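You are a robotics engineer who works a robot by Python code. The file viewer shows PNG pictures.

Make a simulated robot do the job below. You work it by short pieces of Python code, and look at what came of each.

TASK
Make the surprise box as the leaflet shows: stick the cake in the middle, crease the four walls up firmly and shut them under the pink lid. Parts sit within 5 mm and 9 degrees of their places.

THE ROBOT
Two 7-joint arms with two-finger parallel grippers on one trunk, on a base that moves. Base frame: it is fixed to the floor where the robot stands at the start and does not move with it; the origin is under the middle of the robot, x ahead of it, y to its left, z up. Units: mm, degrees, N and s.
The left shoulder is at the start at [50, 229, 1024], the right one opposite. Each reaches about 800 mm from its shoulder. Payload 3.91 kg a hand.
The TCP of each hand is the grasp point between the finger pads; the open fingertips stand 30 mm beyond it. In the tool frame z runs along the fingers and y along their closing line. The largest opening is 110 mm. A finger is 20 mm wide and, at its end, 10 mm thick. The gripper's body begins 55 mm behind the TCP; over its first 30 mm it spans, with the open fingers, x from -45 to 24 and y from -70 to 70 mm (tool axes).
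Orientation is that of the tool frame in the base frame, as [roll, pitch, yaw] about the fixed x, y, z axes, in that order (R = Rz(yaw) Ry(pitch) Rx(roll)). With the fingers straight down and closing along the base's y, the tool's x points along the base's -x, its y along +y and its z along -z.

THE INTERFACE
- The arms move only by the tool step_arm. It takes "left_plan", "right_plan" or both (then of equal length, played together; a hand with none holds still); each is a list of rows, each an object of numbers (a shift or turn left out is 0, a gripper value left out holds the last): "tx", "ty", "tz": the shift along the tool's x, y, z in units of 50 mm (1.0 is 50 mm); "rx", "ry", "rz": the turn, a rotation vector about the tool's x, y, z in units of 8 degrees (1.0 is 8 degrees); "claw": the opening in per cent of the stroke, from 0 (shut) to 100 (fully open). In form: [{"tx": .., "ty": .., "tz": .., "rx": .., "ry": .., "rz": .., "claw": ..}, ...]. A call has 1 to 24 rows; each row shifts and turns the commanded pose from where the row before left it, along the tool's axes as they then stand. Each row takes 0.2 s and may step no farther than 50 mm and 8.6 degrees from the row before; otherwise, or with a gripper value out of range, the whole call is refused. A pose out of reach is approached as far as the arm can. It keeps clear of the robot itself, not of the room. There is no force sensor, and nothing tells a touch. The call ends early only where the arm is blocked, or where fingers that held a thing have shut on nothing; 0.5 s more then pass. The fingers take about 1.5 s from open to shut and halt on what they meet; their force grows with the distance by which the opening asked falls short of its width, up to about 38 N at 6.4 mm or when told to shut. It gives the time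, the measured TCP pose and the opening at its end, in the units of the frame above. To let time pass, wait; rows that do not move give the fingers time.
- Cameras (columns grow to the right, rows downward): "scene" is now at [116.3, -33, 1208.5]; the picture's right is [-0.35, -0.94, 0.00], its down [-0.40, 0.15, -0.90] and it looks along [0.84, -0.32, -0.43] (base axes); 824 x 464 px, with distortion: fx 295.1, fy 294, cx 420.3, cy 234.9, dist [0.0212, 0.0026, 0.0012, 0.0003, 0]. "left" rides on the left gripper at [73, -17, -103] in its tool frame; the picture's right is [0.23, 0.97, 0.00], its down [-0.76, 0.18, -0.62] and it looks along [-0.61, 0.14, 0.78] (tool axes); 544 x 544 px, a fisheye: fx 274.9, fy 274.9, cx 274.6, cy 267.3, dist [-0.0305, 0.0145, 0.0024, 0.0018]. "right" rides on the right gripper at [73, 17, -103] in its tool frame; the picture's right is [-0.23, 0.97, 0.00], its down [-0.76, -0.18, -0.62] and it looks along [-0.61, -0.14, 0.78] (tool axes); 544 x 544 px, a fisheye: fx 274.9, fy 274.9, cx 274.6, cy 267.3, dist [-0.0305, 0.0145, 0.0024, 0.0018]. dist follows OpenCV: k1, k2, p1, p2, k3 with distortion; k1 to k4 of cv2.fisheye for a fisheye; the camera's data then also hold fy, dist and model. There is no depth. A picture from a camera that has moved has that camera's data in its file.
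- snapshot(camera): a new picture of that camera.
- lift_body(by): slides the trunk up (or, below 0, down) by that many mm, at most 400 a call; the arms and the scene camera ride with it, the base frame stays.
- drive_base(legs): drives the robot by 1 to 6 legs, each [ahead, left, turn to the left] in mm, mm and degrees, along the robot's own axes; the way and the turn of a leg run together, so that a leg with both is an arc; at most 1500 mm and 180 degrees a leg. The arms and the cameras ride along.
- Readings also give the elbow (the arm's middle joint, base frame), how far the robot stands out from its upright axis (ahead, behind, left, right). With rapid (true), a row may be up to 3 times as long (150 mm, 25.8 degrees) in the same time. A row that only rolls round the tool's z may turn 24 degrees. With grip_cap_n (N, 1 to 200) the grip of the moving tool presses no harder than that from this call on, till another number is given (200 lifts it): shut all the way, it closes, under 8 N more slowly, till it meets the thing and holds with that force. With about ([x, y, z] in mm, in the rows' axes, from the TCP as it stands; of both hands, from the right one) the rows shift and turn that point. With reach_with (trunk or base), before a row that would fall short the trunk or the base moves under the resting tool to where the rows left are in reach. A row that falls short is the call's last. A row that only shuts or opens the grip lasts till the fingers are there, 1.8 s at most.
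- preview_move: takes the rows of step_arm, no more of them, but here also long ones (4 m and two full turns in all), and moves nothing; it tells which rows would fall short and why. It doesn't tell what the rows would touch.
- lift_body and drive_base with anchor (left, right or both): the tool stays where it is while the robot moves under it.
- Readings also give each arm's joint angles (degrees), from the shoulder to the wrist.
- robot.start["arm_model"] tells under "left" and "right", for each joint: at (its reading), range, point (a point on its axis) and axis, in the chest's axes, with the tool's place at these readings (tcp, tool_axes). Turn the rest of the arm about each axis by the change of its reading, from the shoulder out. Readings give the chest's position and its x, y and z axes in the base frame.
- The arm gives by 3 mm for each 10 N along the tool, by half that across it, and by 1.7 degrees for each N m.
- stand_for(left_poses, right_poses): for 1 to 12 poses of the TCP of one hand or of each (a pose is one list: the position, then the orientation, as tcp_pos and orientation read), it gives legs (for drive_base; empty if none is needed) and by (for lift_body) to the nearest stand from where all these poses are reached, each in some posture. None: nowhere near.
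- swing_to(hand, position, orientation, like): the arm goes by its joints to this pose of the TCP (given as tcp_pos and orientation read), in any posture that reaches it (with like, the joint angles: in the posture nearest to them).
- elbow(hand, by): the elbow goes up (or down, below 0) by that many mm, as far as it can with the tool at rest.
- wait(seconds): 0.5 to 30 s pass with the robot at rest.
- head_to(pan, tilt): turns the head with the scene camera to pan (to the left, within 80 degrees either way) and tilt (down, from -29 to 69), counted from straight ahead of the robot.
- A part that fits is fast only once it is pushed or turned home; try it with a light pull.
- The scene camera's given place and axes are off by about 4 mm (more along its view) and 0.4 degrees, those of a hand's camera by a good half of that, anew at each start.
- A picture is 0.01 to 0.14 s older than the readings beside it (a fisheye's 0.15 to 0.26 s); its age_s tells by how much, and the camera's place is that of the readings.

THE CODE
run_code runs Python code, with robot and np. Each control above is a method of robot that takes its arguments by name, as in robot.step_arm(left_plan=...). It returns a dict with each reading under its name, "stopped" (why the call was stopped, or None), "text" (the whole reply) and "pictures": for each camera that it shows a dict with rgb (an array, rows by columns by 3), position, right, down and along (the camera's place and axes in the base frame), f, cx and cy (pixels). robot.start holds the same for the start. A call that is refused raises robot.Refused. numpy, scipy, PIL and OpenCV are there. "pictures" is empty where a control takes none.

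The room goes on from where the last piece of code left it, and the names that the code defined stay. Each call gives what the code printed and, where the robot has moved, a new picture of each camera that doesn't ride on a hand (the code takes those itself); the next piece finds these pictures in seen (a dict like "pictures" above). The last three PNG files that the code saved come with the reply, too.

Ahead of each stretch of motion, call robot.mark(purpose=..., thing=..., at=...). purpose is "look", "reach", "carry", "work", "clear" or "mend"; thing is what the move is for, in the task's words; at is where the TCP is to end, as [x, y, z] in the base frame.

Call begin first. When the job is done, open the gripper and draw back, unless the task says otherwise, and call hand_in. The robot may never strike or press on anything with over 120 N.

Request:
begin()

```text
The code runs in /workdir/runs/start0.
time: 0.0
left_tcp_pos: [351.9, -29.5, 1151.4]
left_orientation: [180.0, 0.0, -180.0]
left_finger_gap: 110.0
left_joint angles: [124.5, 4.3, -72.5, 74.9, -58.7, 115.2, -96.7]
left_elbow: [303.4, 234.0, 1206.8]
right_tcp_pos: [347.6, -330.3, 1139.6]
right_orientation: [179.9, 0.1, 179.9]
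right_finger_gap: 110.1
right_joint angles: [-6.8, 131.5, 35.6, 95.6, -44.4, 105.7, -151.6]
right_elbow: [89.6, -452.8, 1235.6]
trunk travel left (down, up): [-244.0, 259.0]
robot x, y, heading: [-2.4, -0.3, -0.3]
stands out: [396.0, 295.0, 300.0, 527.0]
chest position: [0.1, -0.2, 1023.5]
chest axes: [[1.0, 0.0, 0.0], [0.0, 1.0, 0.0], [0.0, 0.0, 1.0]]
head pan, tilt: [-20.7, 25.5]
at 0 s; pictures: scene
```

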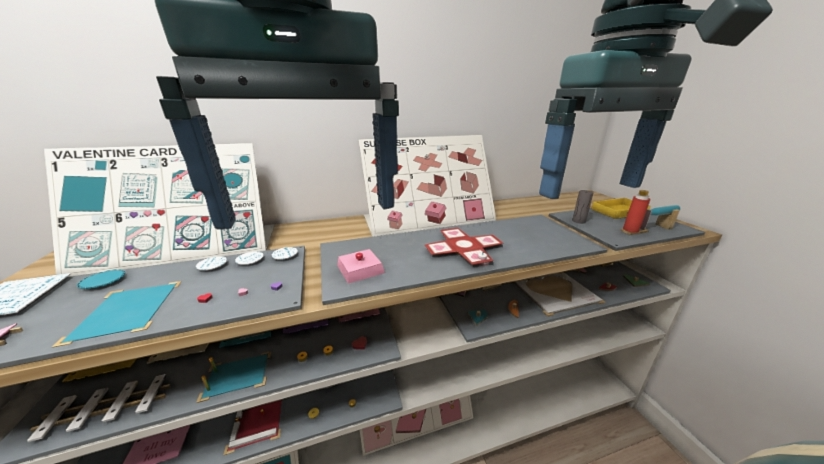

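```python
from PIL import Image
import cv2
print(robot.start.keys())
print(robot.start['text'])
print(robot.start['arm_model'])
def snap(c):
    r=robot.snapshot(camera=c)
    return r['pictures'][c]
P={c:snap(c) for c in ['scene','left','right']}
for c,p in P.items():
    print(c,{k:v for k,v in p.items() if k!='rgb'})
Image.fromarray(P['left']['rgb']).resize((1088,1088),Image.LANCZOS).save('l.png')
Image.fromarray(P['right']['rgb']).resize((1088,1088),Image.LANCZOS).save('r.png')
Image.fromarray(P['scene']['rgb'][120:320,310:730]).resize((1680,800),Image.LANCZOS).save('s.png')
```

```text
dict_keys(['stopped', 'text', 'time', 'left_tcp_pos', 'left_orientation', 'left_finger_gap', 'left_joint angles', 'left_elbow', 'right_tcp_pos', 'right_orientation', 'right_finger_gap', 'right_joint angles', 'right_elbow', 'trunk travel left (down, up)', 'robot x, y, heading', 'stands out', 'chest position', 'chest axes', 'head pan, tilt', 'pictures', 'arm_model'])
time: 0.0
left_tcp_pos: [351.9, -29.5, 1151.4]
left_orientation: [180.0, 0.0, -180.0]
left_finger_gap: 110.0
left_joint angles: [124.5, 4.3, -72.5, 74.9, -58.7, 115.2, -96.7]
left_elbow: [303.4, 234.0, 1206.8]
right_tcp_pos: [347.6, -330.3, 1139.6]
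right_orientation: [179.9, 0.1, 179.9]
right_finger_gap: 110.1
right_joint angles: [-6.8, 131.5, 35.6, 95.6, -44.4, 105.7, -151.6]
right_elbow: [89.6, -452.8, 1235.6]
trunk travel left (down, up): [-244.0, 259.0]
robot x, y, heading: [-2.4, -0.3, -0.3]
stands out: [396.0, 295.0, 300.0, 527.0]
chest position: [0.1, -0.2, 1023.5]
chest axes: [[1.0, 0.0, 0.0], [0.0, 1.0, 0.0], [0.0, 0.0, 1.0]]
head pan, tilt: [-20.7, 25.5]
{'left': {'at': [124.45, 4.31, -72.51, 74.92, -58.73, 115.16, -96.75], 'range': [[-66.0, 170.0], [-23.0, 147.0], [-147.0, 147.0], [2.0, 144.0], [-164.0, 164.0], [-115.0, 115.0], [-172.0, 172.0]], 'point': [[50.0, 164.6, 0.0], [50.0, 229.0, 0.0], [126.5, 236.0, 52.5], [302.7, 233.3, 180.7], [329.4, 153.4, 230.9], [351.2, -29.9, 317.6], [351.2, -29.9, 262.6]], 'axis': [[0.0, -1.0, 0.0], [-0.5658, 0.0, 0.8246], [-0.8222, -0.0752, -0.5642], [0.5583, -0.2996, -0.7737], [-0.1068, 0.8988, -0.4252], [0.993, 0.118, -0.0001], [0.0001, 0.0, 1.0]], 'slides': [False, False, False, False, False, False, False], 'tcp': [351.2, -29.9, 127.6], 'tool_axes': [[-1.0, -0.0005, 0.0001], [-0.0005, 1.0, 0.0], [-0.0001, 0.0, -1.0]]}, 'right': {'at': [-6.8, 131.52, 35.61, 95.58, -44.39, 105.7, -151.64], 'range': [[-66.0, 170.0], [-23.0, 147.0], [-147.0, 147.0], [2.0, 144.0], [-164.0, 164.0], [-115.0, 115.0], [-172.0, 172.0]], 'point': [[50.0, -164.6, 0.0], [50.0, -229.0, 0.0], [57.3, -298.6, 61.2], [91.5, -453.4, 210.8], [176.1, -423.7, 250.6], [348.9, -330.4, 305.8], [348.9, -330.4, 250.8]], 'axis': [[0.0, -1.0, 0.0], [-0.993, 0.0, 0.1184], [0.0785, -0.7487, 0.6583], [-0.5061, 0.539, 0.6733], [0.8472, 0.457, 0.271], [-0.4748, 0.8801, 0.0], [0.0004, 0.0002, -1.0]], 'slides': [False, False, False, False, False, False, False], 'tcp': [349.0, -330.4, 115.8], 'tool_axes': [[-1.0, 0.0003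, -0.0004], [0.0003, 1.0, 0.0002], [0.0004, 0.0002, -1.0]]}}
scene {'position': array([ 116.3,  -33. , 1208.5]), 'right': array([-0.3538, -0.9353,  0.    ]), 'down': array([-0.4032,  0.1525, -0.9023]), 'along': array([ 0.8439, -0.3192, -0.4311]), 'f': 295.1, 'cx': 420.3, 'cy': 234.9, 'fy': 294.0, 'dist': array([0.0212, 0.0026, 0.0012, 0.0003, 0.    ]), 'model': 'radial', 'age_s': 0.044}
left {'position': array([ 279.2,  -46.7, 1254.1]), 'right': array([-2.264e-01,  9.740e-01, -5.000e-04]), 'down': array([0.7611, 0.1773, 0.624 ]), 'along': array([ 0.608 ,  0.1409, -0.7814]), 'f': 274.9, 'cx': 274.6, 'cy': 267.3, 'fy': 274.9, 'dist': array([-0.0305,  0.0145,  0.0024,  0.0018]), 'model': 'fisheye', 'age_s': 0.187}
right {'position': array([ 275.8, -313.5, 1242.5]), 'right': array([0.2271, 0.9739, 0.0013]), 'down': array([ 0.7617, -0.1785,  0.6229]), 'along': array([ 0.6069, -0.1405, -0.7823]), 'f': 274.9, 'cx': 274.6, 'cy': 267.3, 'fy': 274.9, 'dist': array([-0.0305,  0.0145,  0.0024,  0.0018]), 'model': 'fisheye', 'age_s': 0.155}
at 0 s; pictures: l.png, r.png, s.png
```

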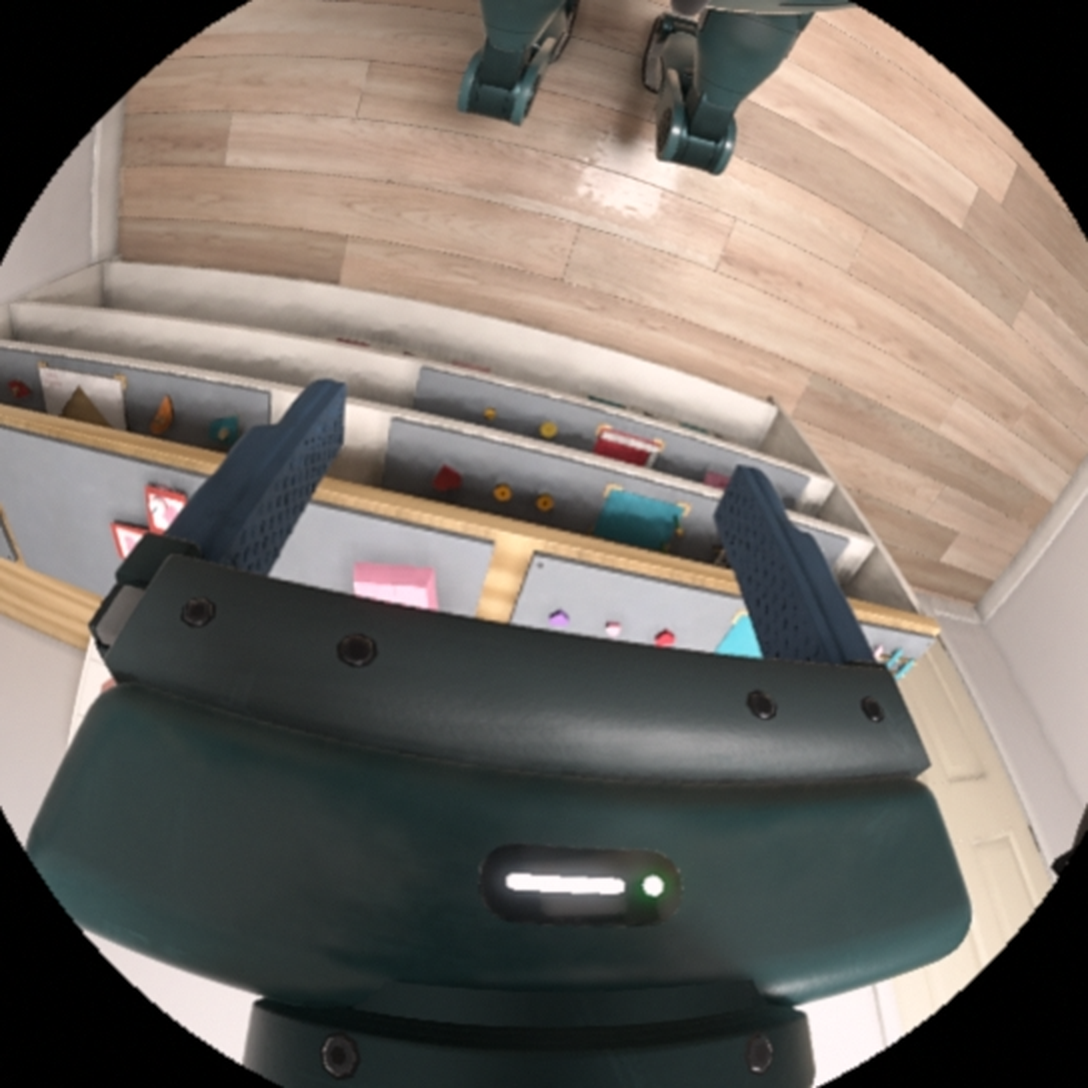

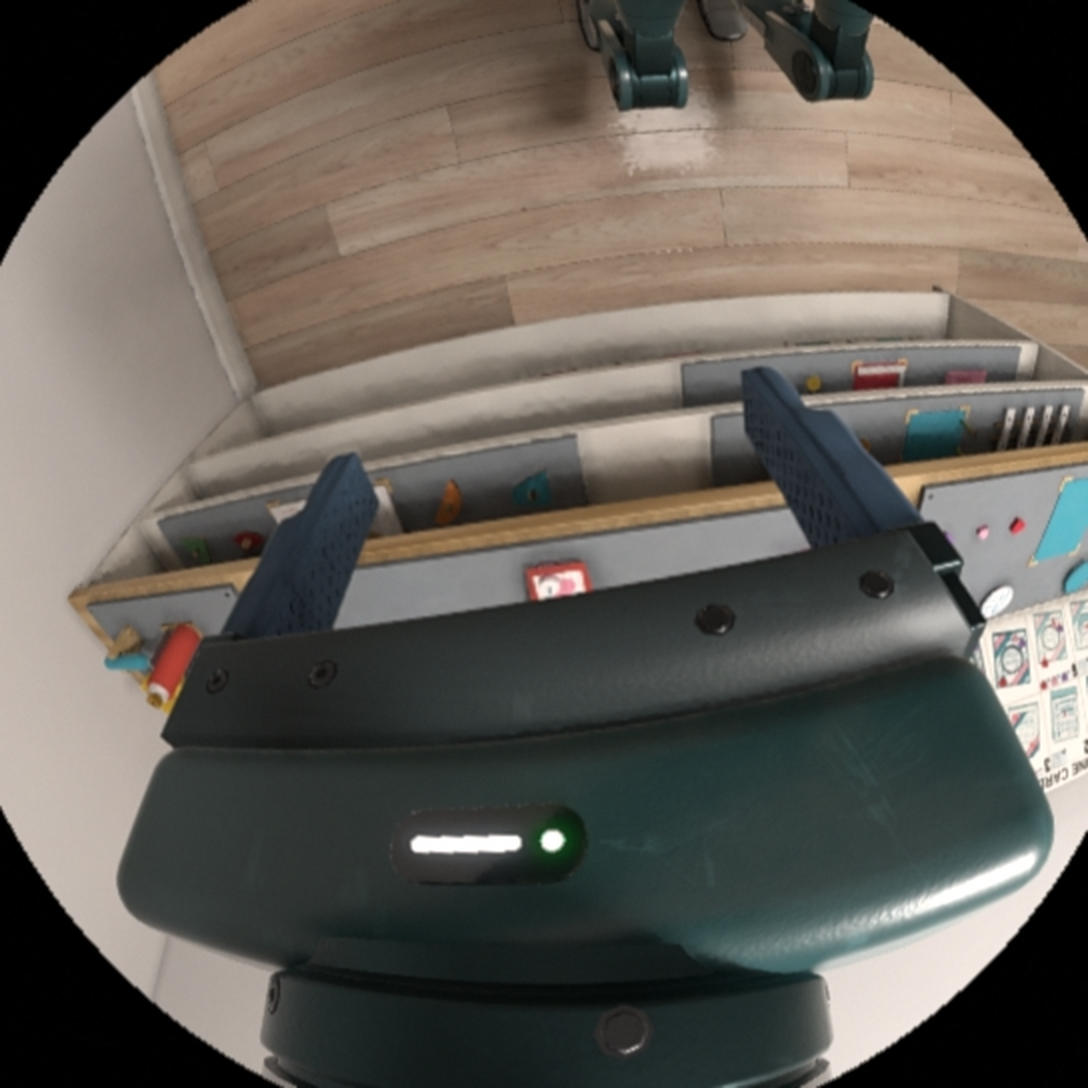

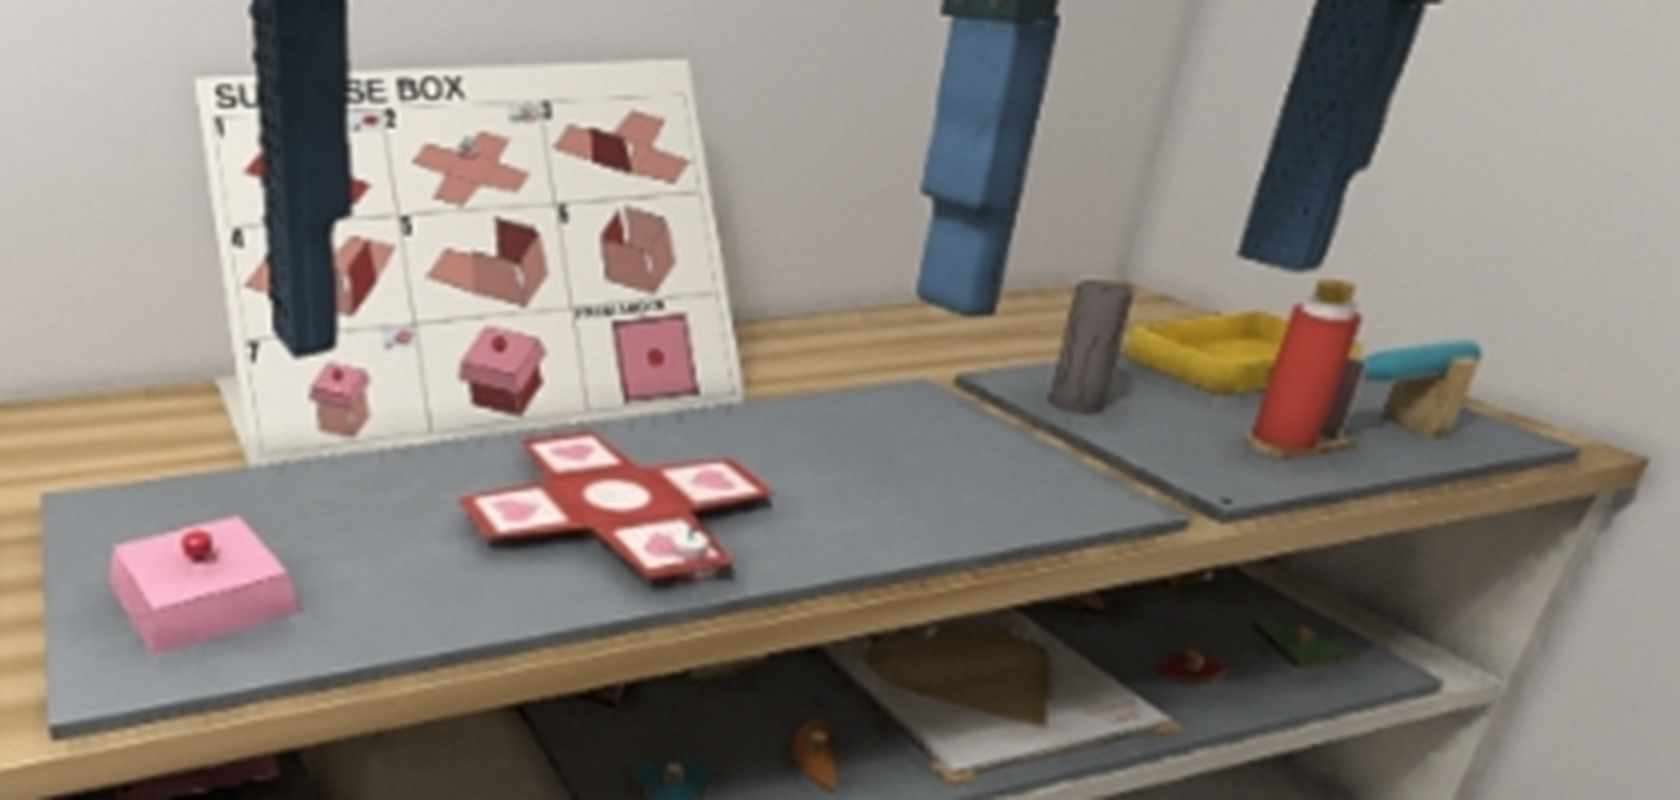

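```python
from scipy.spatial.transform import Rotation as Rot
def ray(p,u,v):
    K=np.array([[p['f'],0,p['cx']],[0,p['fy'],p['cy']],[0,0,1.]])
    pt=np.array([[[u,v]]],float)
    if p['model']=='fisheye':
        x=(u-p['cx'])/p['f'];y=(v-p['cy'])/p['fy'];td=np.hypot(x,y);k=p['dist'];t=td
        for i in range(20):
            f=t*(1+k[0]*t**2+k[1]*t**4+k[2]*t**6+k[3]*t**8)-td
            df=1+3*k[0]*t**2+5*k[1]*t**4+7*k[2]*t**6+9*k[3]*t**8
            t-=f/df
        d=np.array([np.sin(t)*x/max(td,1e-9),np.sin(t)*y/max(td,1e-9),np.cos(t)])
    else:
        q=cv2.undistortPoints(pt,K,np.array(p['dist']))[0,0]
        d=np.array([q[0],q[1],1.])
    d=d[0]*np.array(p['right'])+d[1]*np.array(p['down'])+d[2]*np.array(p['along'])
    return np.array(p['position'],float),d/np.linalg.norm(d)
def proj(p,X):
    X=np.atleast_2d(np.array(X,float))-p['position']
    c=np.stack([X@p['right'],X@p['down'],X@p['along']],1)
    if p['model']=='fisheye':
        r=np.hypot(c[:,0],c[:,1]);t=np.arctan2(r,c[:,2]);k=p['dist']
        td=t*(1+k[0]*t**2+k[1]*t**4+k[2]*t**6+k[3]*t**8)
        return np.stack([p['cx']+p['f']*td*c[:,0]/r,p['cy']+p['fy']*td*c[:,1]/r],1)
    K=np.array([[p['f'],0,p['cx']],[0,p['fy'],p['cy']],[0,0,1.]])
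    return cv2.projectPoints(c.reshape(-1,1,3),np.zeros(3),np.zeros(3),K,np.array(p['dist']))[0].reshape(-1,2)
def tri(*obs):
    A=np.zeros((3,3));b=np.zeros(3);R=[]
    for p,u,v in obs:
        o,d=ray(p,u,v);M=np.eye(3)-np.outer(d,d);A+=M;b+=M@o;R.append((o,d))
    X=np.linalg.solve(A,b)
    return X.round(1),[round(float(np.linalg.norm(np.cross(X-o,d))),1) for o,d in R]
def onz(p,u,v,z):
    o,d=ray(p,u,v);return (o+d*(z-o[2])/d[2]).round(1)
def crop(p,x0,y0,x1,y1,s,name,grid=True,pts=None):
    im=cv2.resize(np.ascontiguousarray(p['rgb'][y0:y1,x0:x1]),None,fx=s,fy=s,interpolation=cv2.INTER_CUBIC)
    if grid:
        st=10 if s>=6 else 20
        for x in range((x0//st+1)*st,x1,st):
            X=int((x-x0+.5)*s);cv2.line(im,(X,0),(X,8),(255,255,0),1);cv2.putText(im,str(x),(X-14,20),0,.42,(255,255,0),1)
        for y in range((y0//st+1)*st,y1,st):
            Y=int((y-y0+.5)*s);cv2.line(im,(0,Y),(8,Y),(255,255,0),1);cv2.putText(im,str(y),(10,Y+4),0,.42,(255,255,0),1)
    if pts is not None:
        for u,v in proj(p,pts):
            cv2.circle(im,(int((u-x0+.5)*s),int((v-y0+.5)*s)),3,(0,255,0),-1)
    Image.fromarray(im).save(name)
P0=P
crop(P['scene'],320,215,520,300,8,'a.png')
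crop(P['left'],40,220,300,320,6,'b.png')
crop(P['right'],230,230,500,320,6,'c.png')
```

```text
at 0 s; pictures: a.png, b.png, c.png
```

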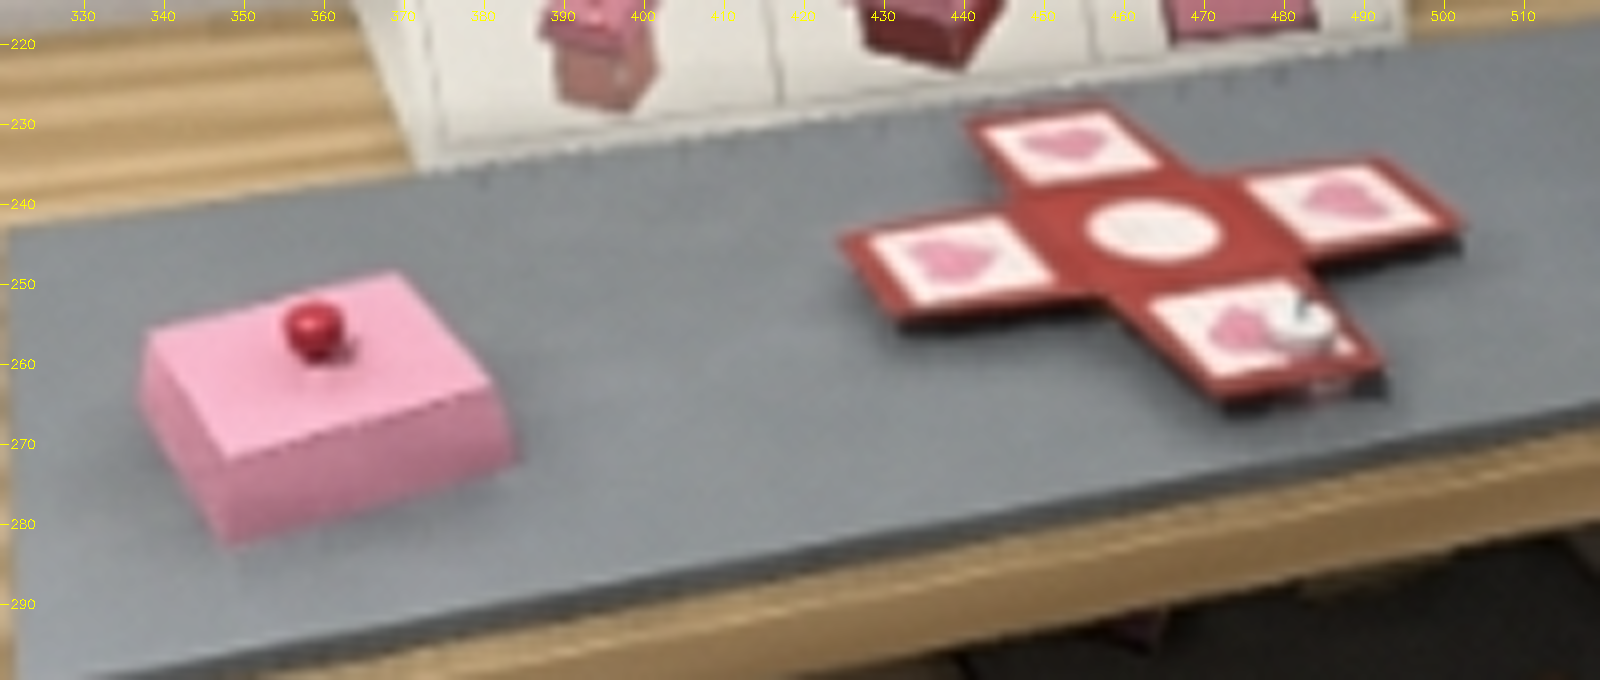

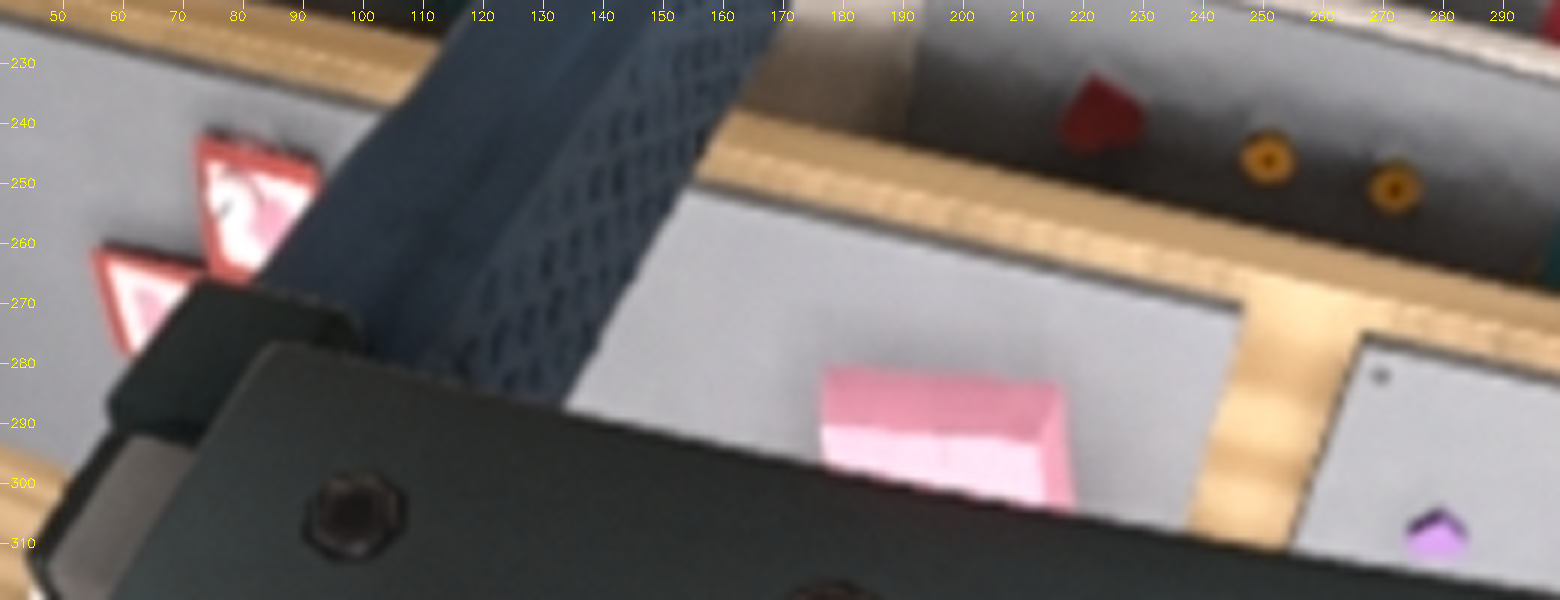

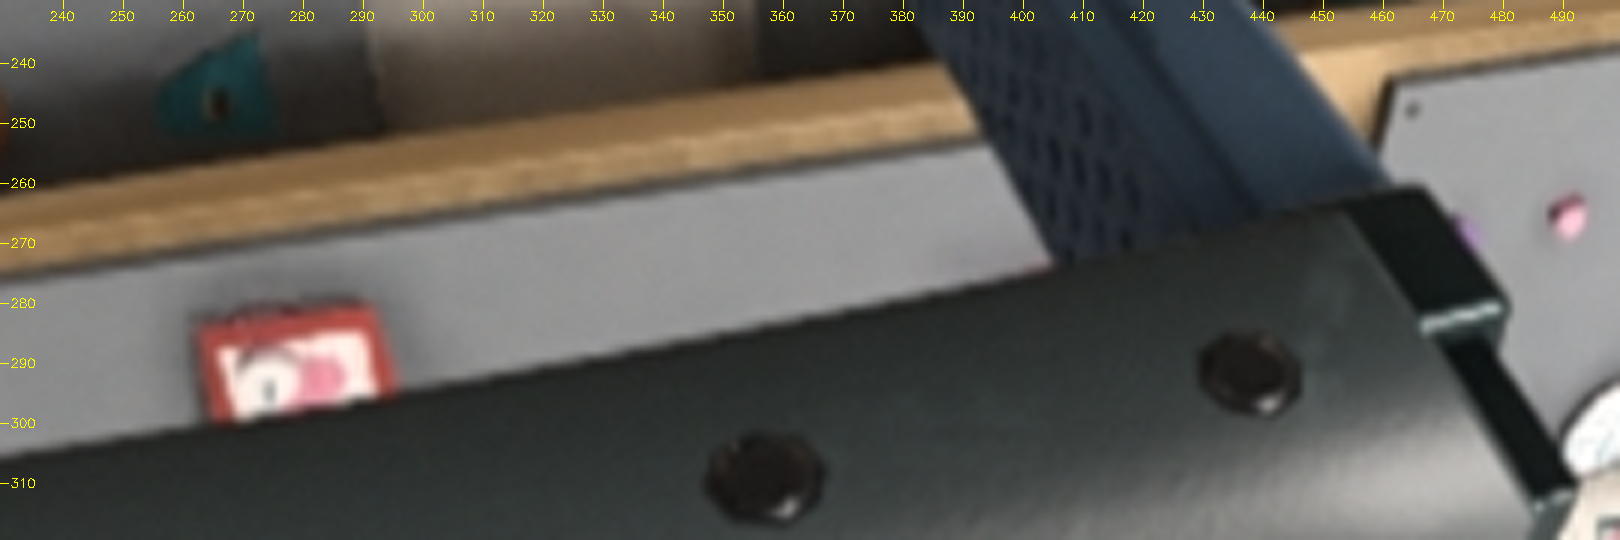

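```python
S,L,R_=P['scene'],P['left'],P['right']
print('lid bl',tri((S,348,283),(L,216.5,283.5)))
print('lid br',tri((S,384.5,272),(L,177,280.5)))
print('lid tl',tri((S,348,271.8),(L,212.7,293)))
print('lid tr',tri((S,381,262),(L,176.5,290.3)))
print('flap r',tri((S,492.5,260),(L,72,243),(R_,262,283.5)))
print('flap l',tri((S,472,264.5),(R_,292.5,280)))
print('cake',tri((S,482.3,254.7),(L,77.5,254),(R_,274.3,293.5)))
print('rflap near',tri((S,503,242.7),(L,55,261)))
print('purple',tri((S,276,286),(L,279,309)))
print('pink',tri((S,243,291),(L,306.5,315),(R_,491,266)))
crop(S,540,170,730,260,8,'a.png')
crop(S,350,125,510,245,9,'b.png')
```

```text
lid bl (array([675.7, -77.4, 834.3]), [2.0, 2.0])
lid br (array([ 683.4, -162. ,  839.2]), [2.5, 2.5])
lid tl (array([678.8, -80.7, 860.7]), [2.1, 2.1])
lid tr (array([ 684.3, -155.7,  866.7]), [2.5, 2.5])
flap r (array([ 625. , -415.9,  847.5]), [5.6, 4.2, 7.5])
flap l (array([ 624.6, -356.7,  847.2]), [3.5, 3.5])
cake (array([ 644.9, -397.6,  857.1]), [4.1, 4.3, 5.1])
rflap near (array([ 687.8, -484.3,  855.7]), [2.6, 2.6])
purple (array([724.2,  68.8, 831.1]), [2.2, 2.2])
pink (array([709. , 127.8, 843.4]), [1.1, 5.4, 6.0])
at 0 s; pictures: a.png, b.png
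```

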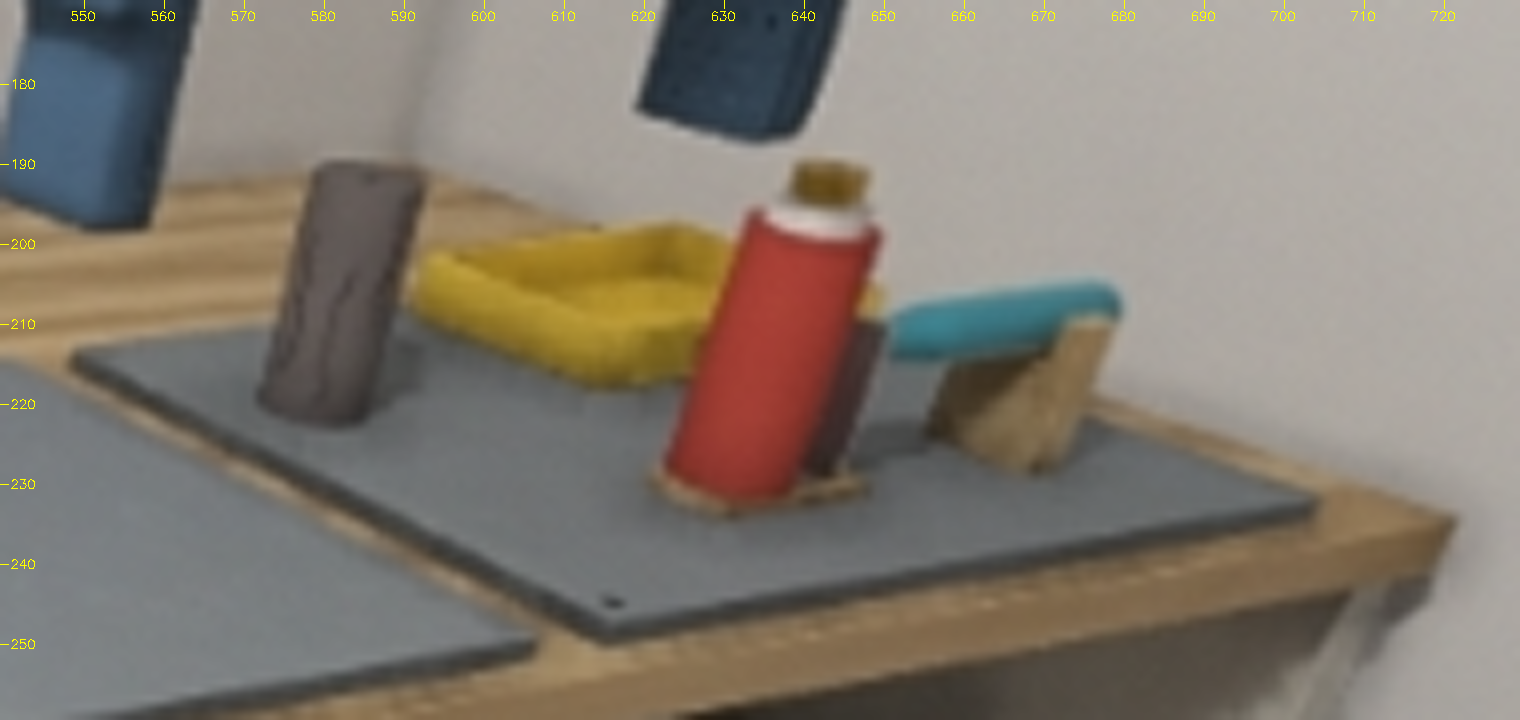

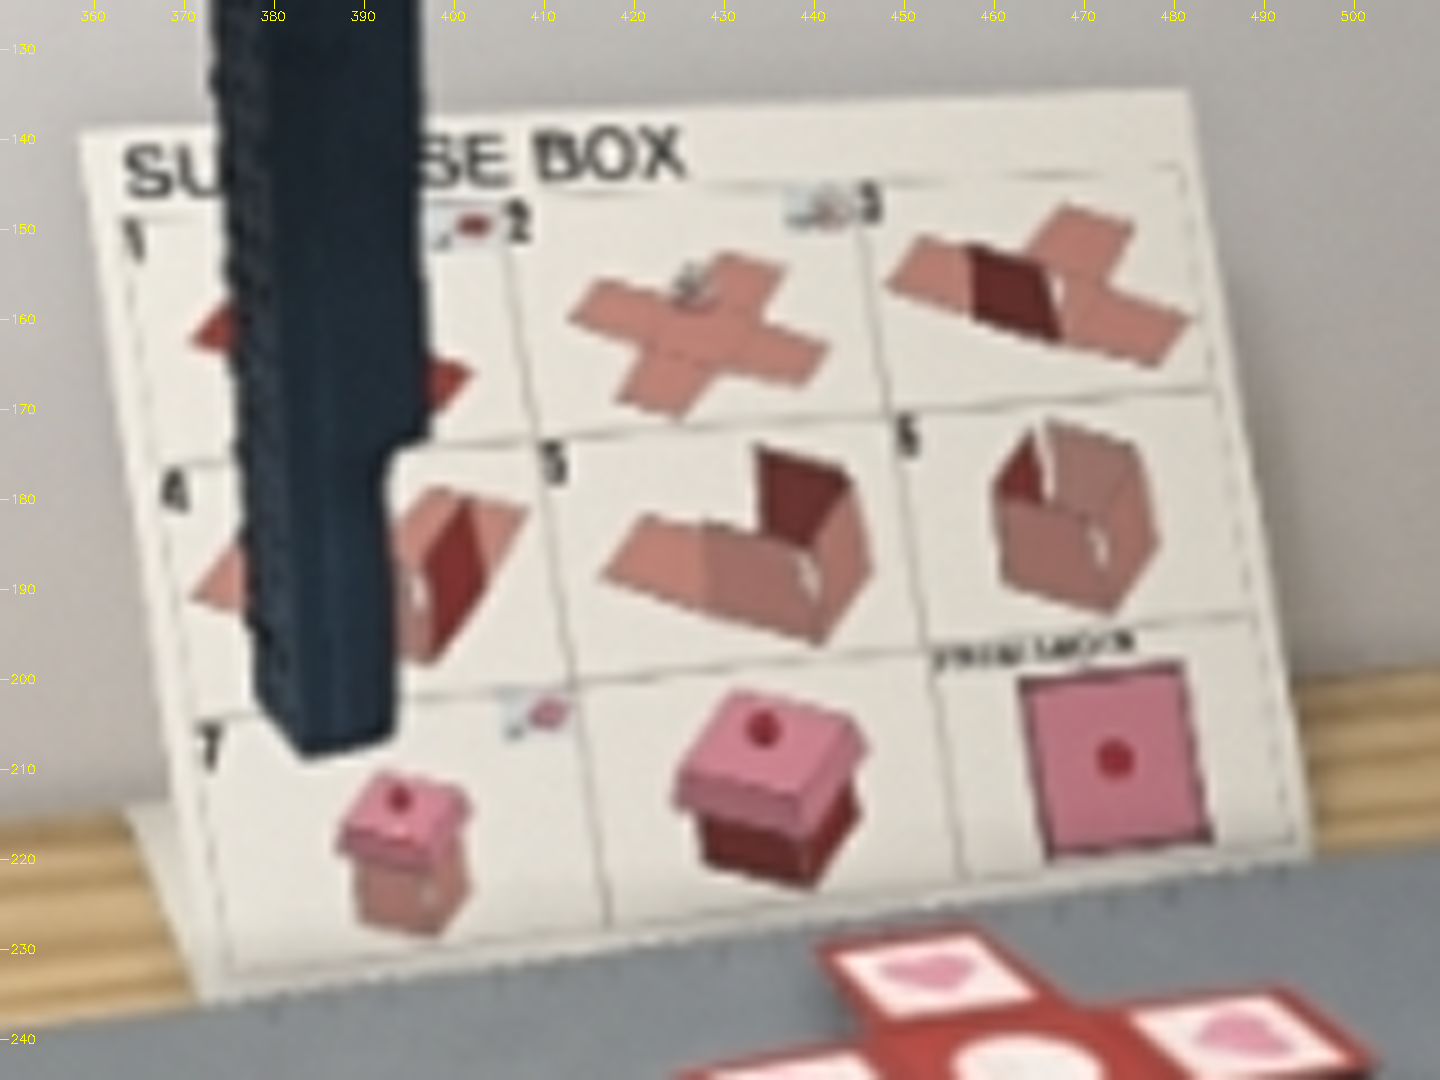

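```python
print('counter edge',onz(S,320,318,828),onz(S,721,234,828),onz(S,594,191,828))
print('floor wall corner',onz(S,636,405,0),onz(S,700,450,0))
print('feet',onz(R_,322,52,100),onz(R_,418,48,100), tri((R_,322,50),(L,250,57)))
print('thing',[onz(S,790,450,z) for z in (0,300,450,700)])
robot.mark(purpose='look',thing='the floor on the way to the surprise box',at=[347.6,-330.3,1139.6])
r=robot.head_to(pan=-50,tilt=45)
print(r['text'])
```

```text
counter edge [588.8 -10.7 828. ] [  555.8 -1146.1   828. ] [ 1009.4 -1170.3   828. ]
floor wall corner [  581.9 -1191.1     0. ] [  383.2 -1241.8     0. ]
feet [ 174.2 -101.3  100. ] [175.7 315.8 100. ] (array([ 196.2, -143. ,  333.7]), [8.0, 8.0])
thing [array([  280.1, -1550.4,     0. ]), array([  239.4, -1173.7,   300. ]), array([ 219.1, -985.4,  450. ]), array([ 185.2, -671.5,  700. ])]
time: 1.3
left_tcp_pos: [351.9, -29.6, 1151.3]
left_orientation: [180.0, 0.0, -180.0]
left_finger_gap: 110.0
left_joint angles: [124.5, 4.3, -72.5, 74.9, -58.7, 115.2, -96.7]
left_elbow: [303.4, 234.0, 1206.8]
right_tcp_pos: [347.6, -330.3, 1139.6]
right_orientation: [179.9, 0.1, 179.9]
right_finger_gap: 110.1
right_joint angles: [-6.8, 131.5, 35.6, 95.6, -44.4, 105.7, -151.6]
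right_elbow: [89.6, -452.8, 1235.6]
trunk travel left (down, up): [-244.0, 259.0]
robot x, y, heading: [-2.4, -0.3, -0.3]
stands out: [396.0, 295.0, 300.0, 527.0]
chest position: [0.1, -0.2, 1023.5]
chest axes: [[1.0, 0.0, 0.0], [0.0, 1.0, 0.0], [0.0, 0.0, 1.0]]
head pan, tilt: [-50.1, 45.0]
at 1 s; pictures: scene
```

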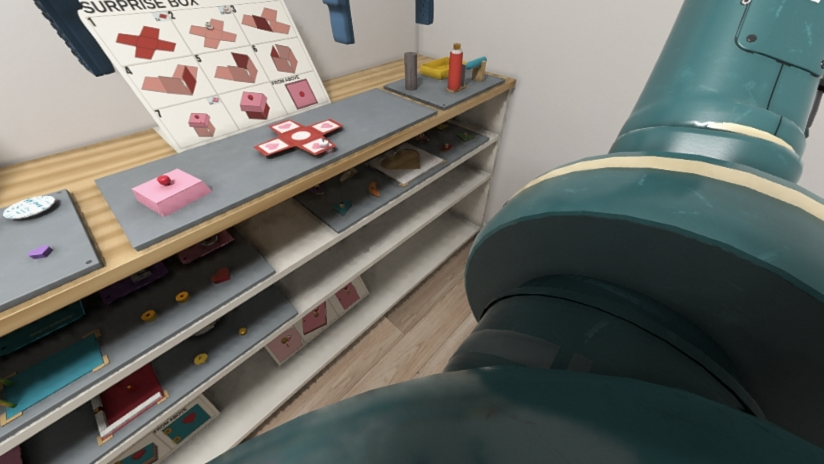

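```python
S1=seen['scene']
robot.mark(purpose='reach',thing='surprise box',at=[628,-700,1140])
r=robot.drive_base(legs=[[280,-370,0]])
print(r['text'])
r=robot.head_to(pan=0,tilt=42)
print(r['text'])
P={c:snap(c) for c in ['scene','left','right']};P2=P
Image.fromarray(P['left']['rgb']).resize((1088,1088),Image.LANCZOS).save('l.png')
Image.fromarray(P['right']['rgb']).resize((1088,1088),Image.LANCZOS).save('r.png')
crop(P['scene'],340,210,520,340,8,'a.png')
```

```text
time: 5.0
left_tcp_pos: [635.3, -398.7, 1150.7]
left_orientation: [180.0, -0.1, 179.8]
left_finger_gap: 110.0
left_joint angles: [124.5, 4.3, -72.5, 74.9, -58.7, 115.2, -96.8]
left_elbow: [588.8, -134.5, 1203.7]
right_tcp_pos: [631.8, -699.2, 1139.0]
right_orientation: [-179.9, 0.0, 179.8]
right_finger_gap: 110.1
right_joint angles: [-6.8, 131.5, 35.6, 95.6, -44.4, 105.7, -151.6]
right_elbow: [374.8, -820.8, 1234.9]
trunk travel left (down, up): [-244.0, 259.0]
robot x, y, heading: [284.8, -364.9, -0.4]
stands out: [396.0, 295.0, 299.0, 527.0]
chest position: [284.8, -367.1, 1023.5]
chest axes: [[1.0, -0.0038, -0.0003], [0.0038, 1.0, 0.0002], [0.0003, -0.0002, 1.0]]
head pan, tilt: [-50.1, 45.0]
time: 6.6
left_tcp_pos: [635.0, -398.4, 1150.8]
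left_orientation: [180.0, -0.1, 179.8]
left_finger_gap: 110.0
left_joint angles: [124.5, 4.3, -72.5, 74.9, -58.7, 115.2, -96.7]
left_elbow: [588.8, -134.5, 1203.7]
right_tcp_pos: [631.4, -699.0, 1139.1]
right_orientation: [-179.9, 0.0, 179.8]
right_finger_gap: 110.1
right_joint angles: [-6.8, 131.5, 35.6, 95.6, -44.4, 105.7, -151.6]
right_elbow: [373.3, -819.9, 1233.1]
trunk travel left (down, up): [-244.0, 259.0]
robot x, y, heading: [284.7, -364.7, -0.4]
stands out: [396.0, 295.0, 300.0, 527.0]
chest position: [284.5, -366.8, 1023.5]
chest axes: [[1.0, -0.0039, 0.0], [0.0039, 1.0, 0.0], [0.0, 0.0, 1.0]]
head pan, tilt: [0.0, 42.0]
at 7 s; pictures: scene, l.png, r.png, a.png
```

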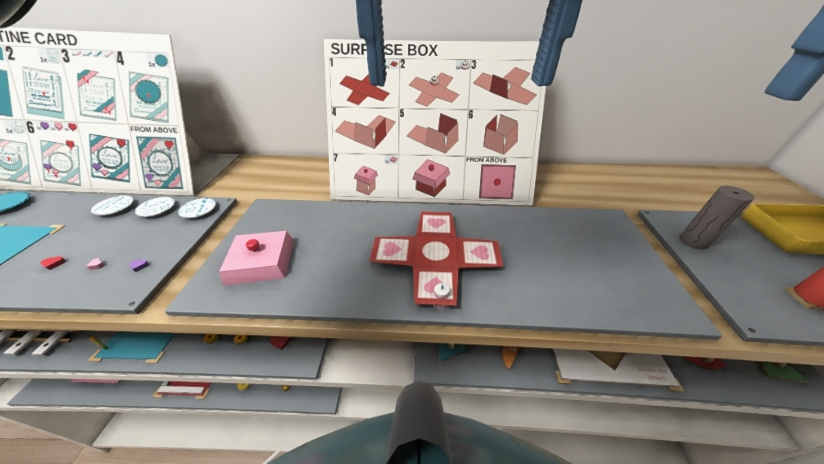

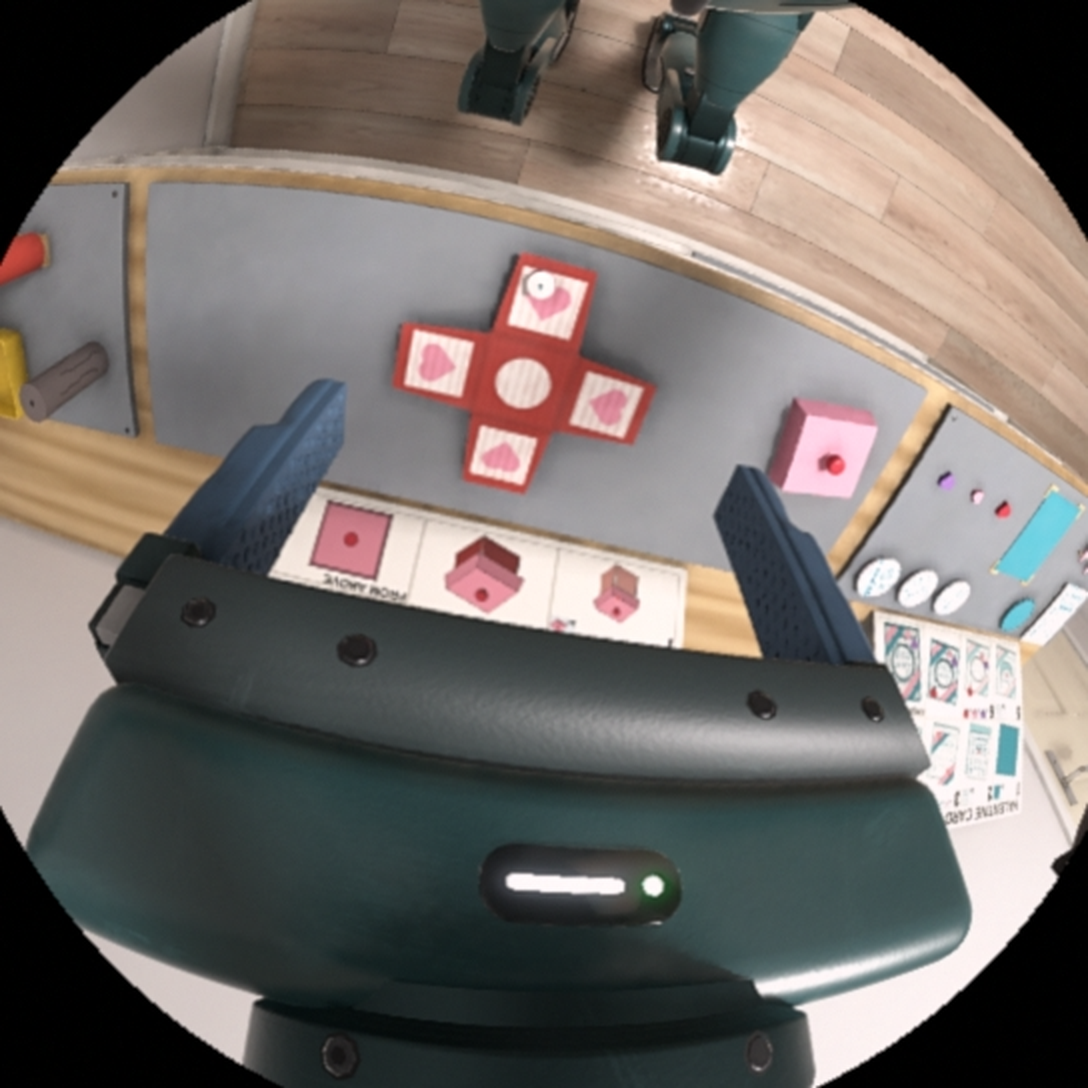

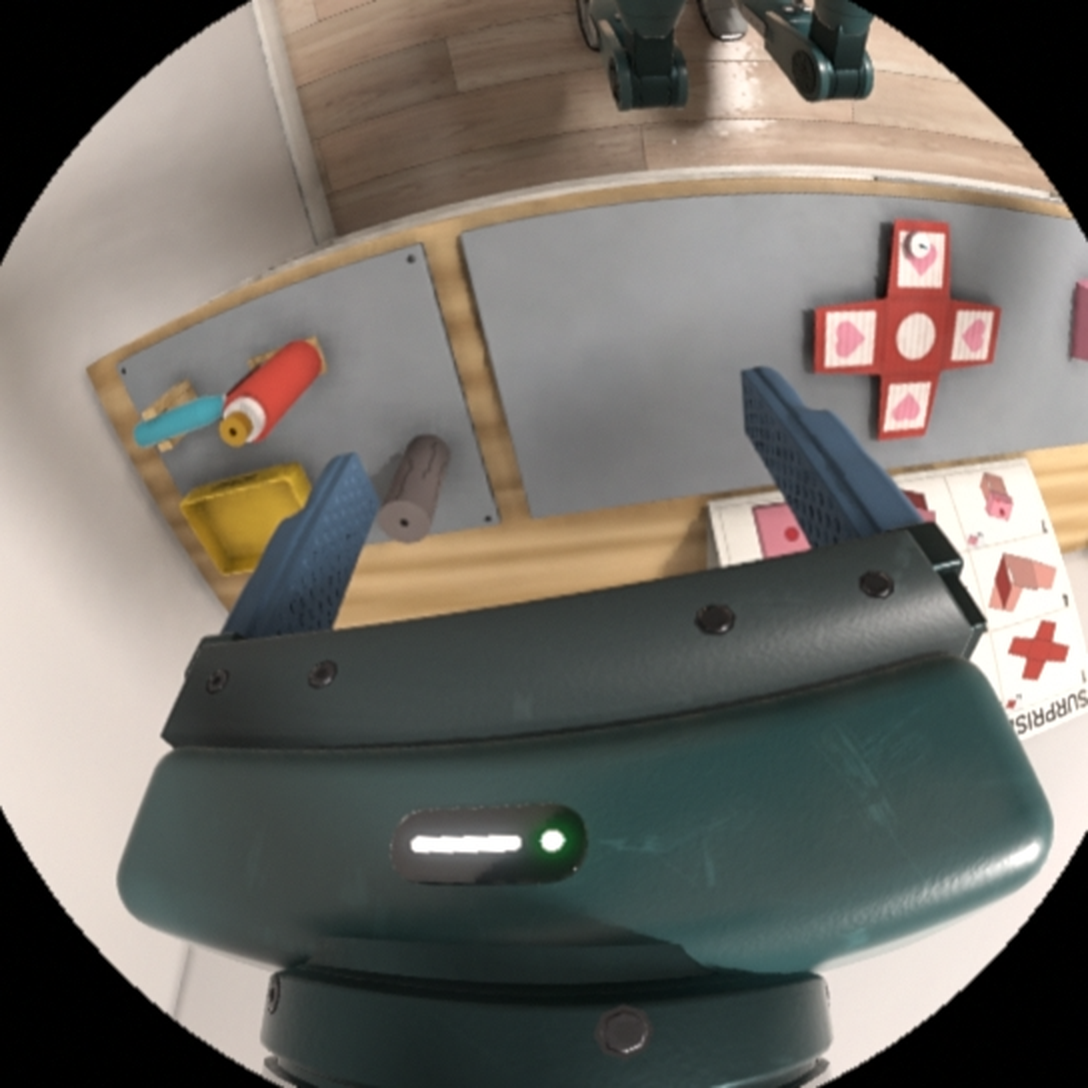

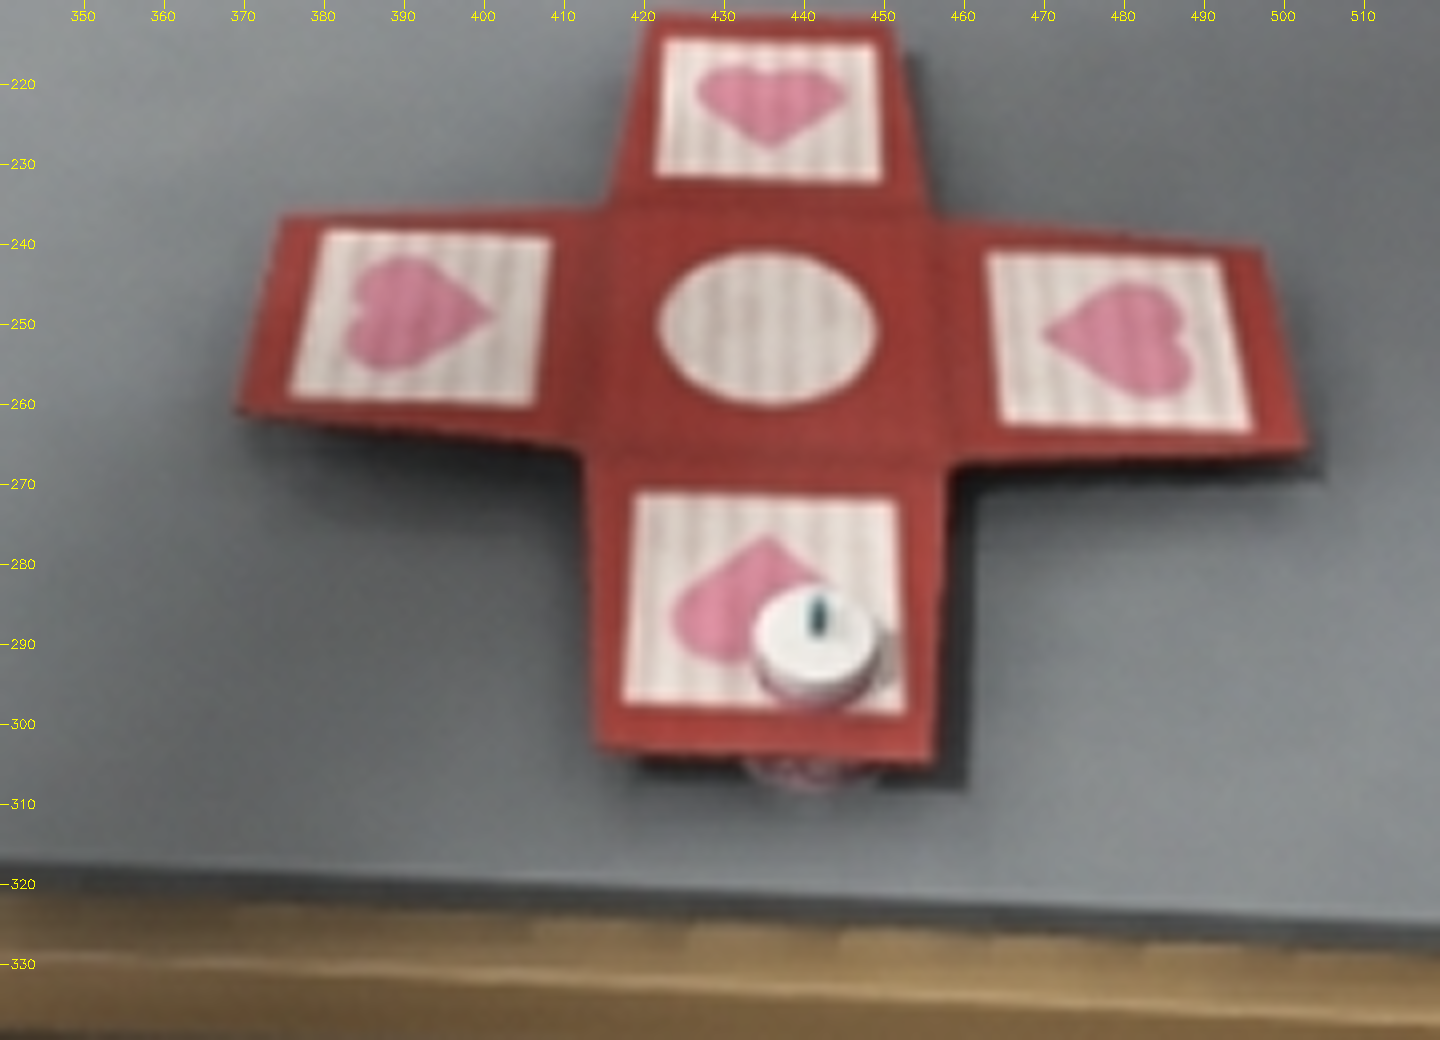

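```python
def snapavg(c,n=6):
    ps=[snap(c) for i in range(n)]
    p=dict(ps[-1]);p['rgb']=np.mean([q['rgb'].astype(float) for q in ps],0).round().astype(np.uint8);return p
P={c:snapavg(c) for c in ['scene','left','right']};P2=P
S,L,R_=P['scene'],P['left'],P['right']
crop(S,320,35,550,210,7,'a.png',grid=False)
crop(L,185,115,340,255,8,'b.png')
crop(R_,395,100,510,230,9,'c.png')
for c,p in P.items(): print(c,p['position'],p['along'])
```

```text
scene [ 398.5 -367.5 1182.7] [ 0.7429 -0.0031 -0.6694]
left [ 563.4 -414.3 1254.6] [ 0.6078  0.1403 -0.7816]
right [ 559.5 -682.2 1243.1] [ 0.6058 -0.1433 -0.7826]
at 7 s; pictures: a.png, b.png, c.png
```

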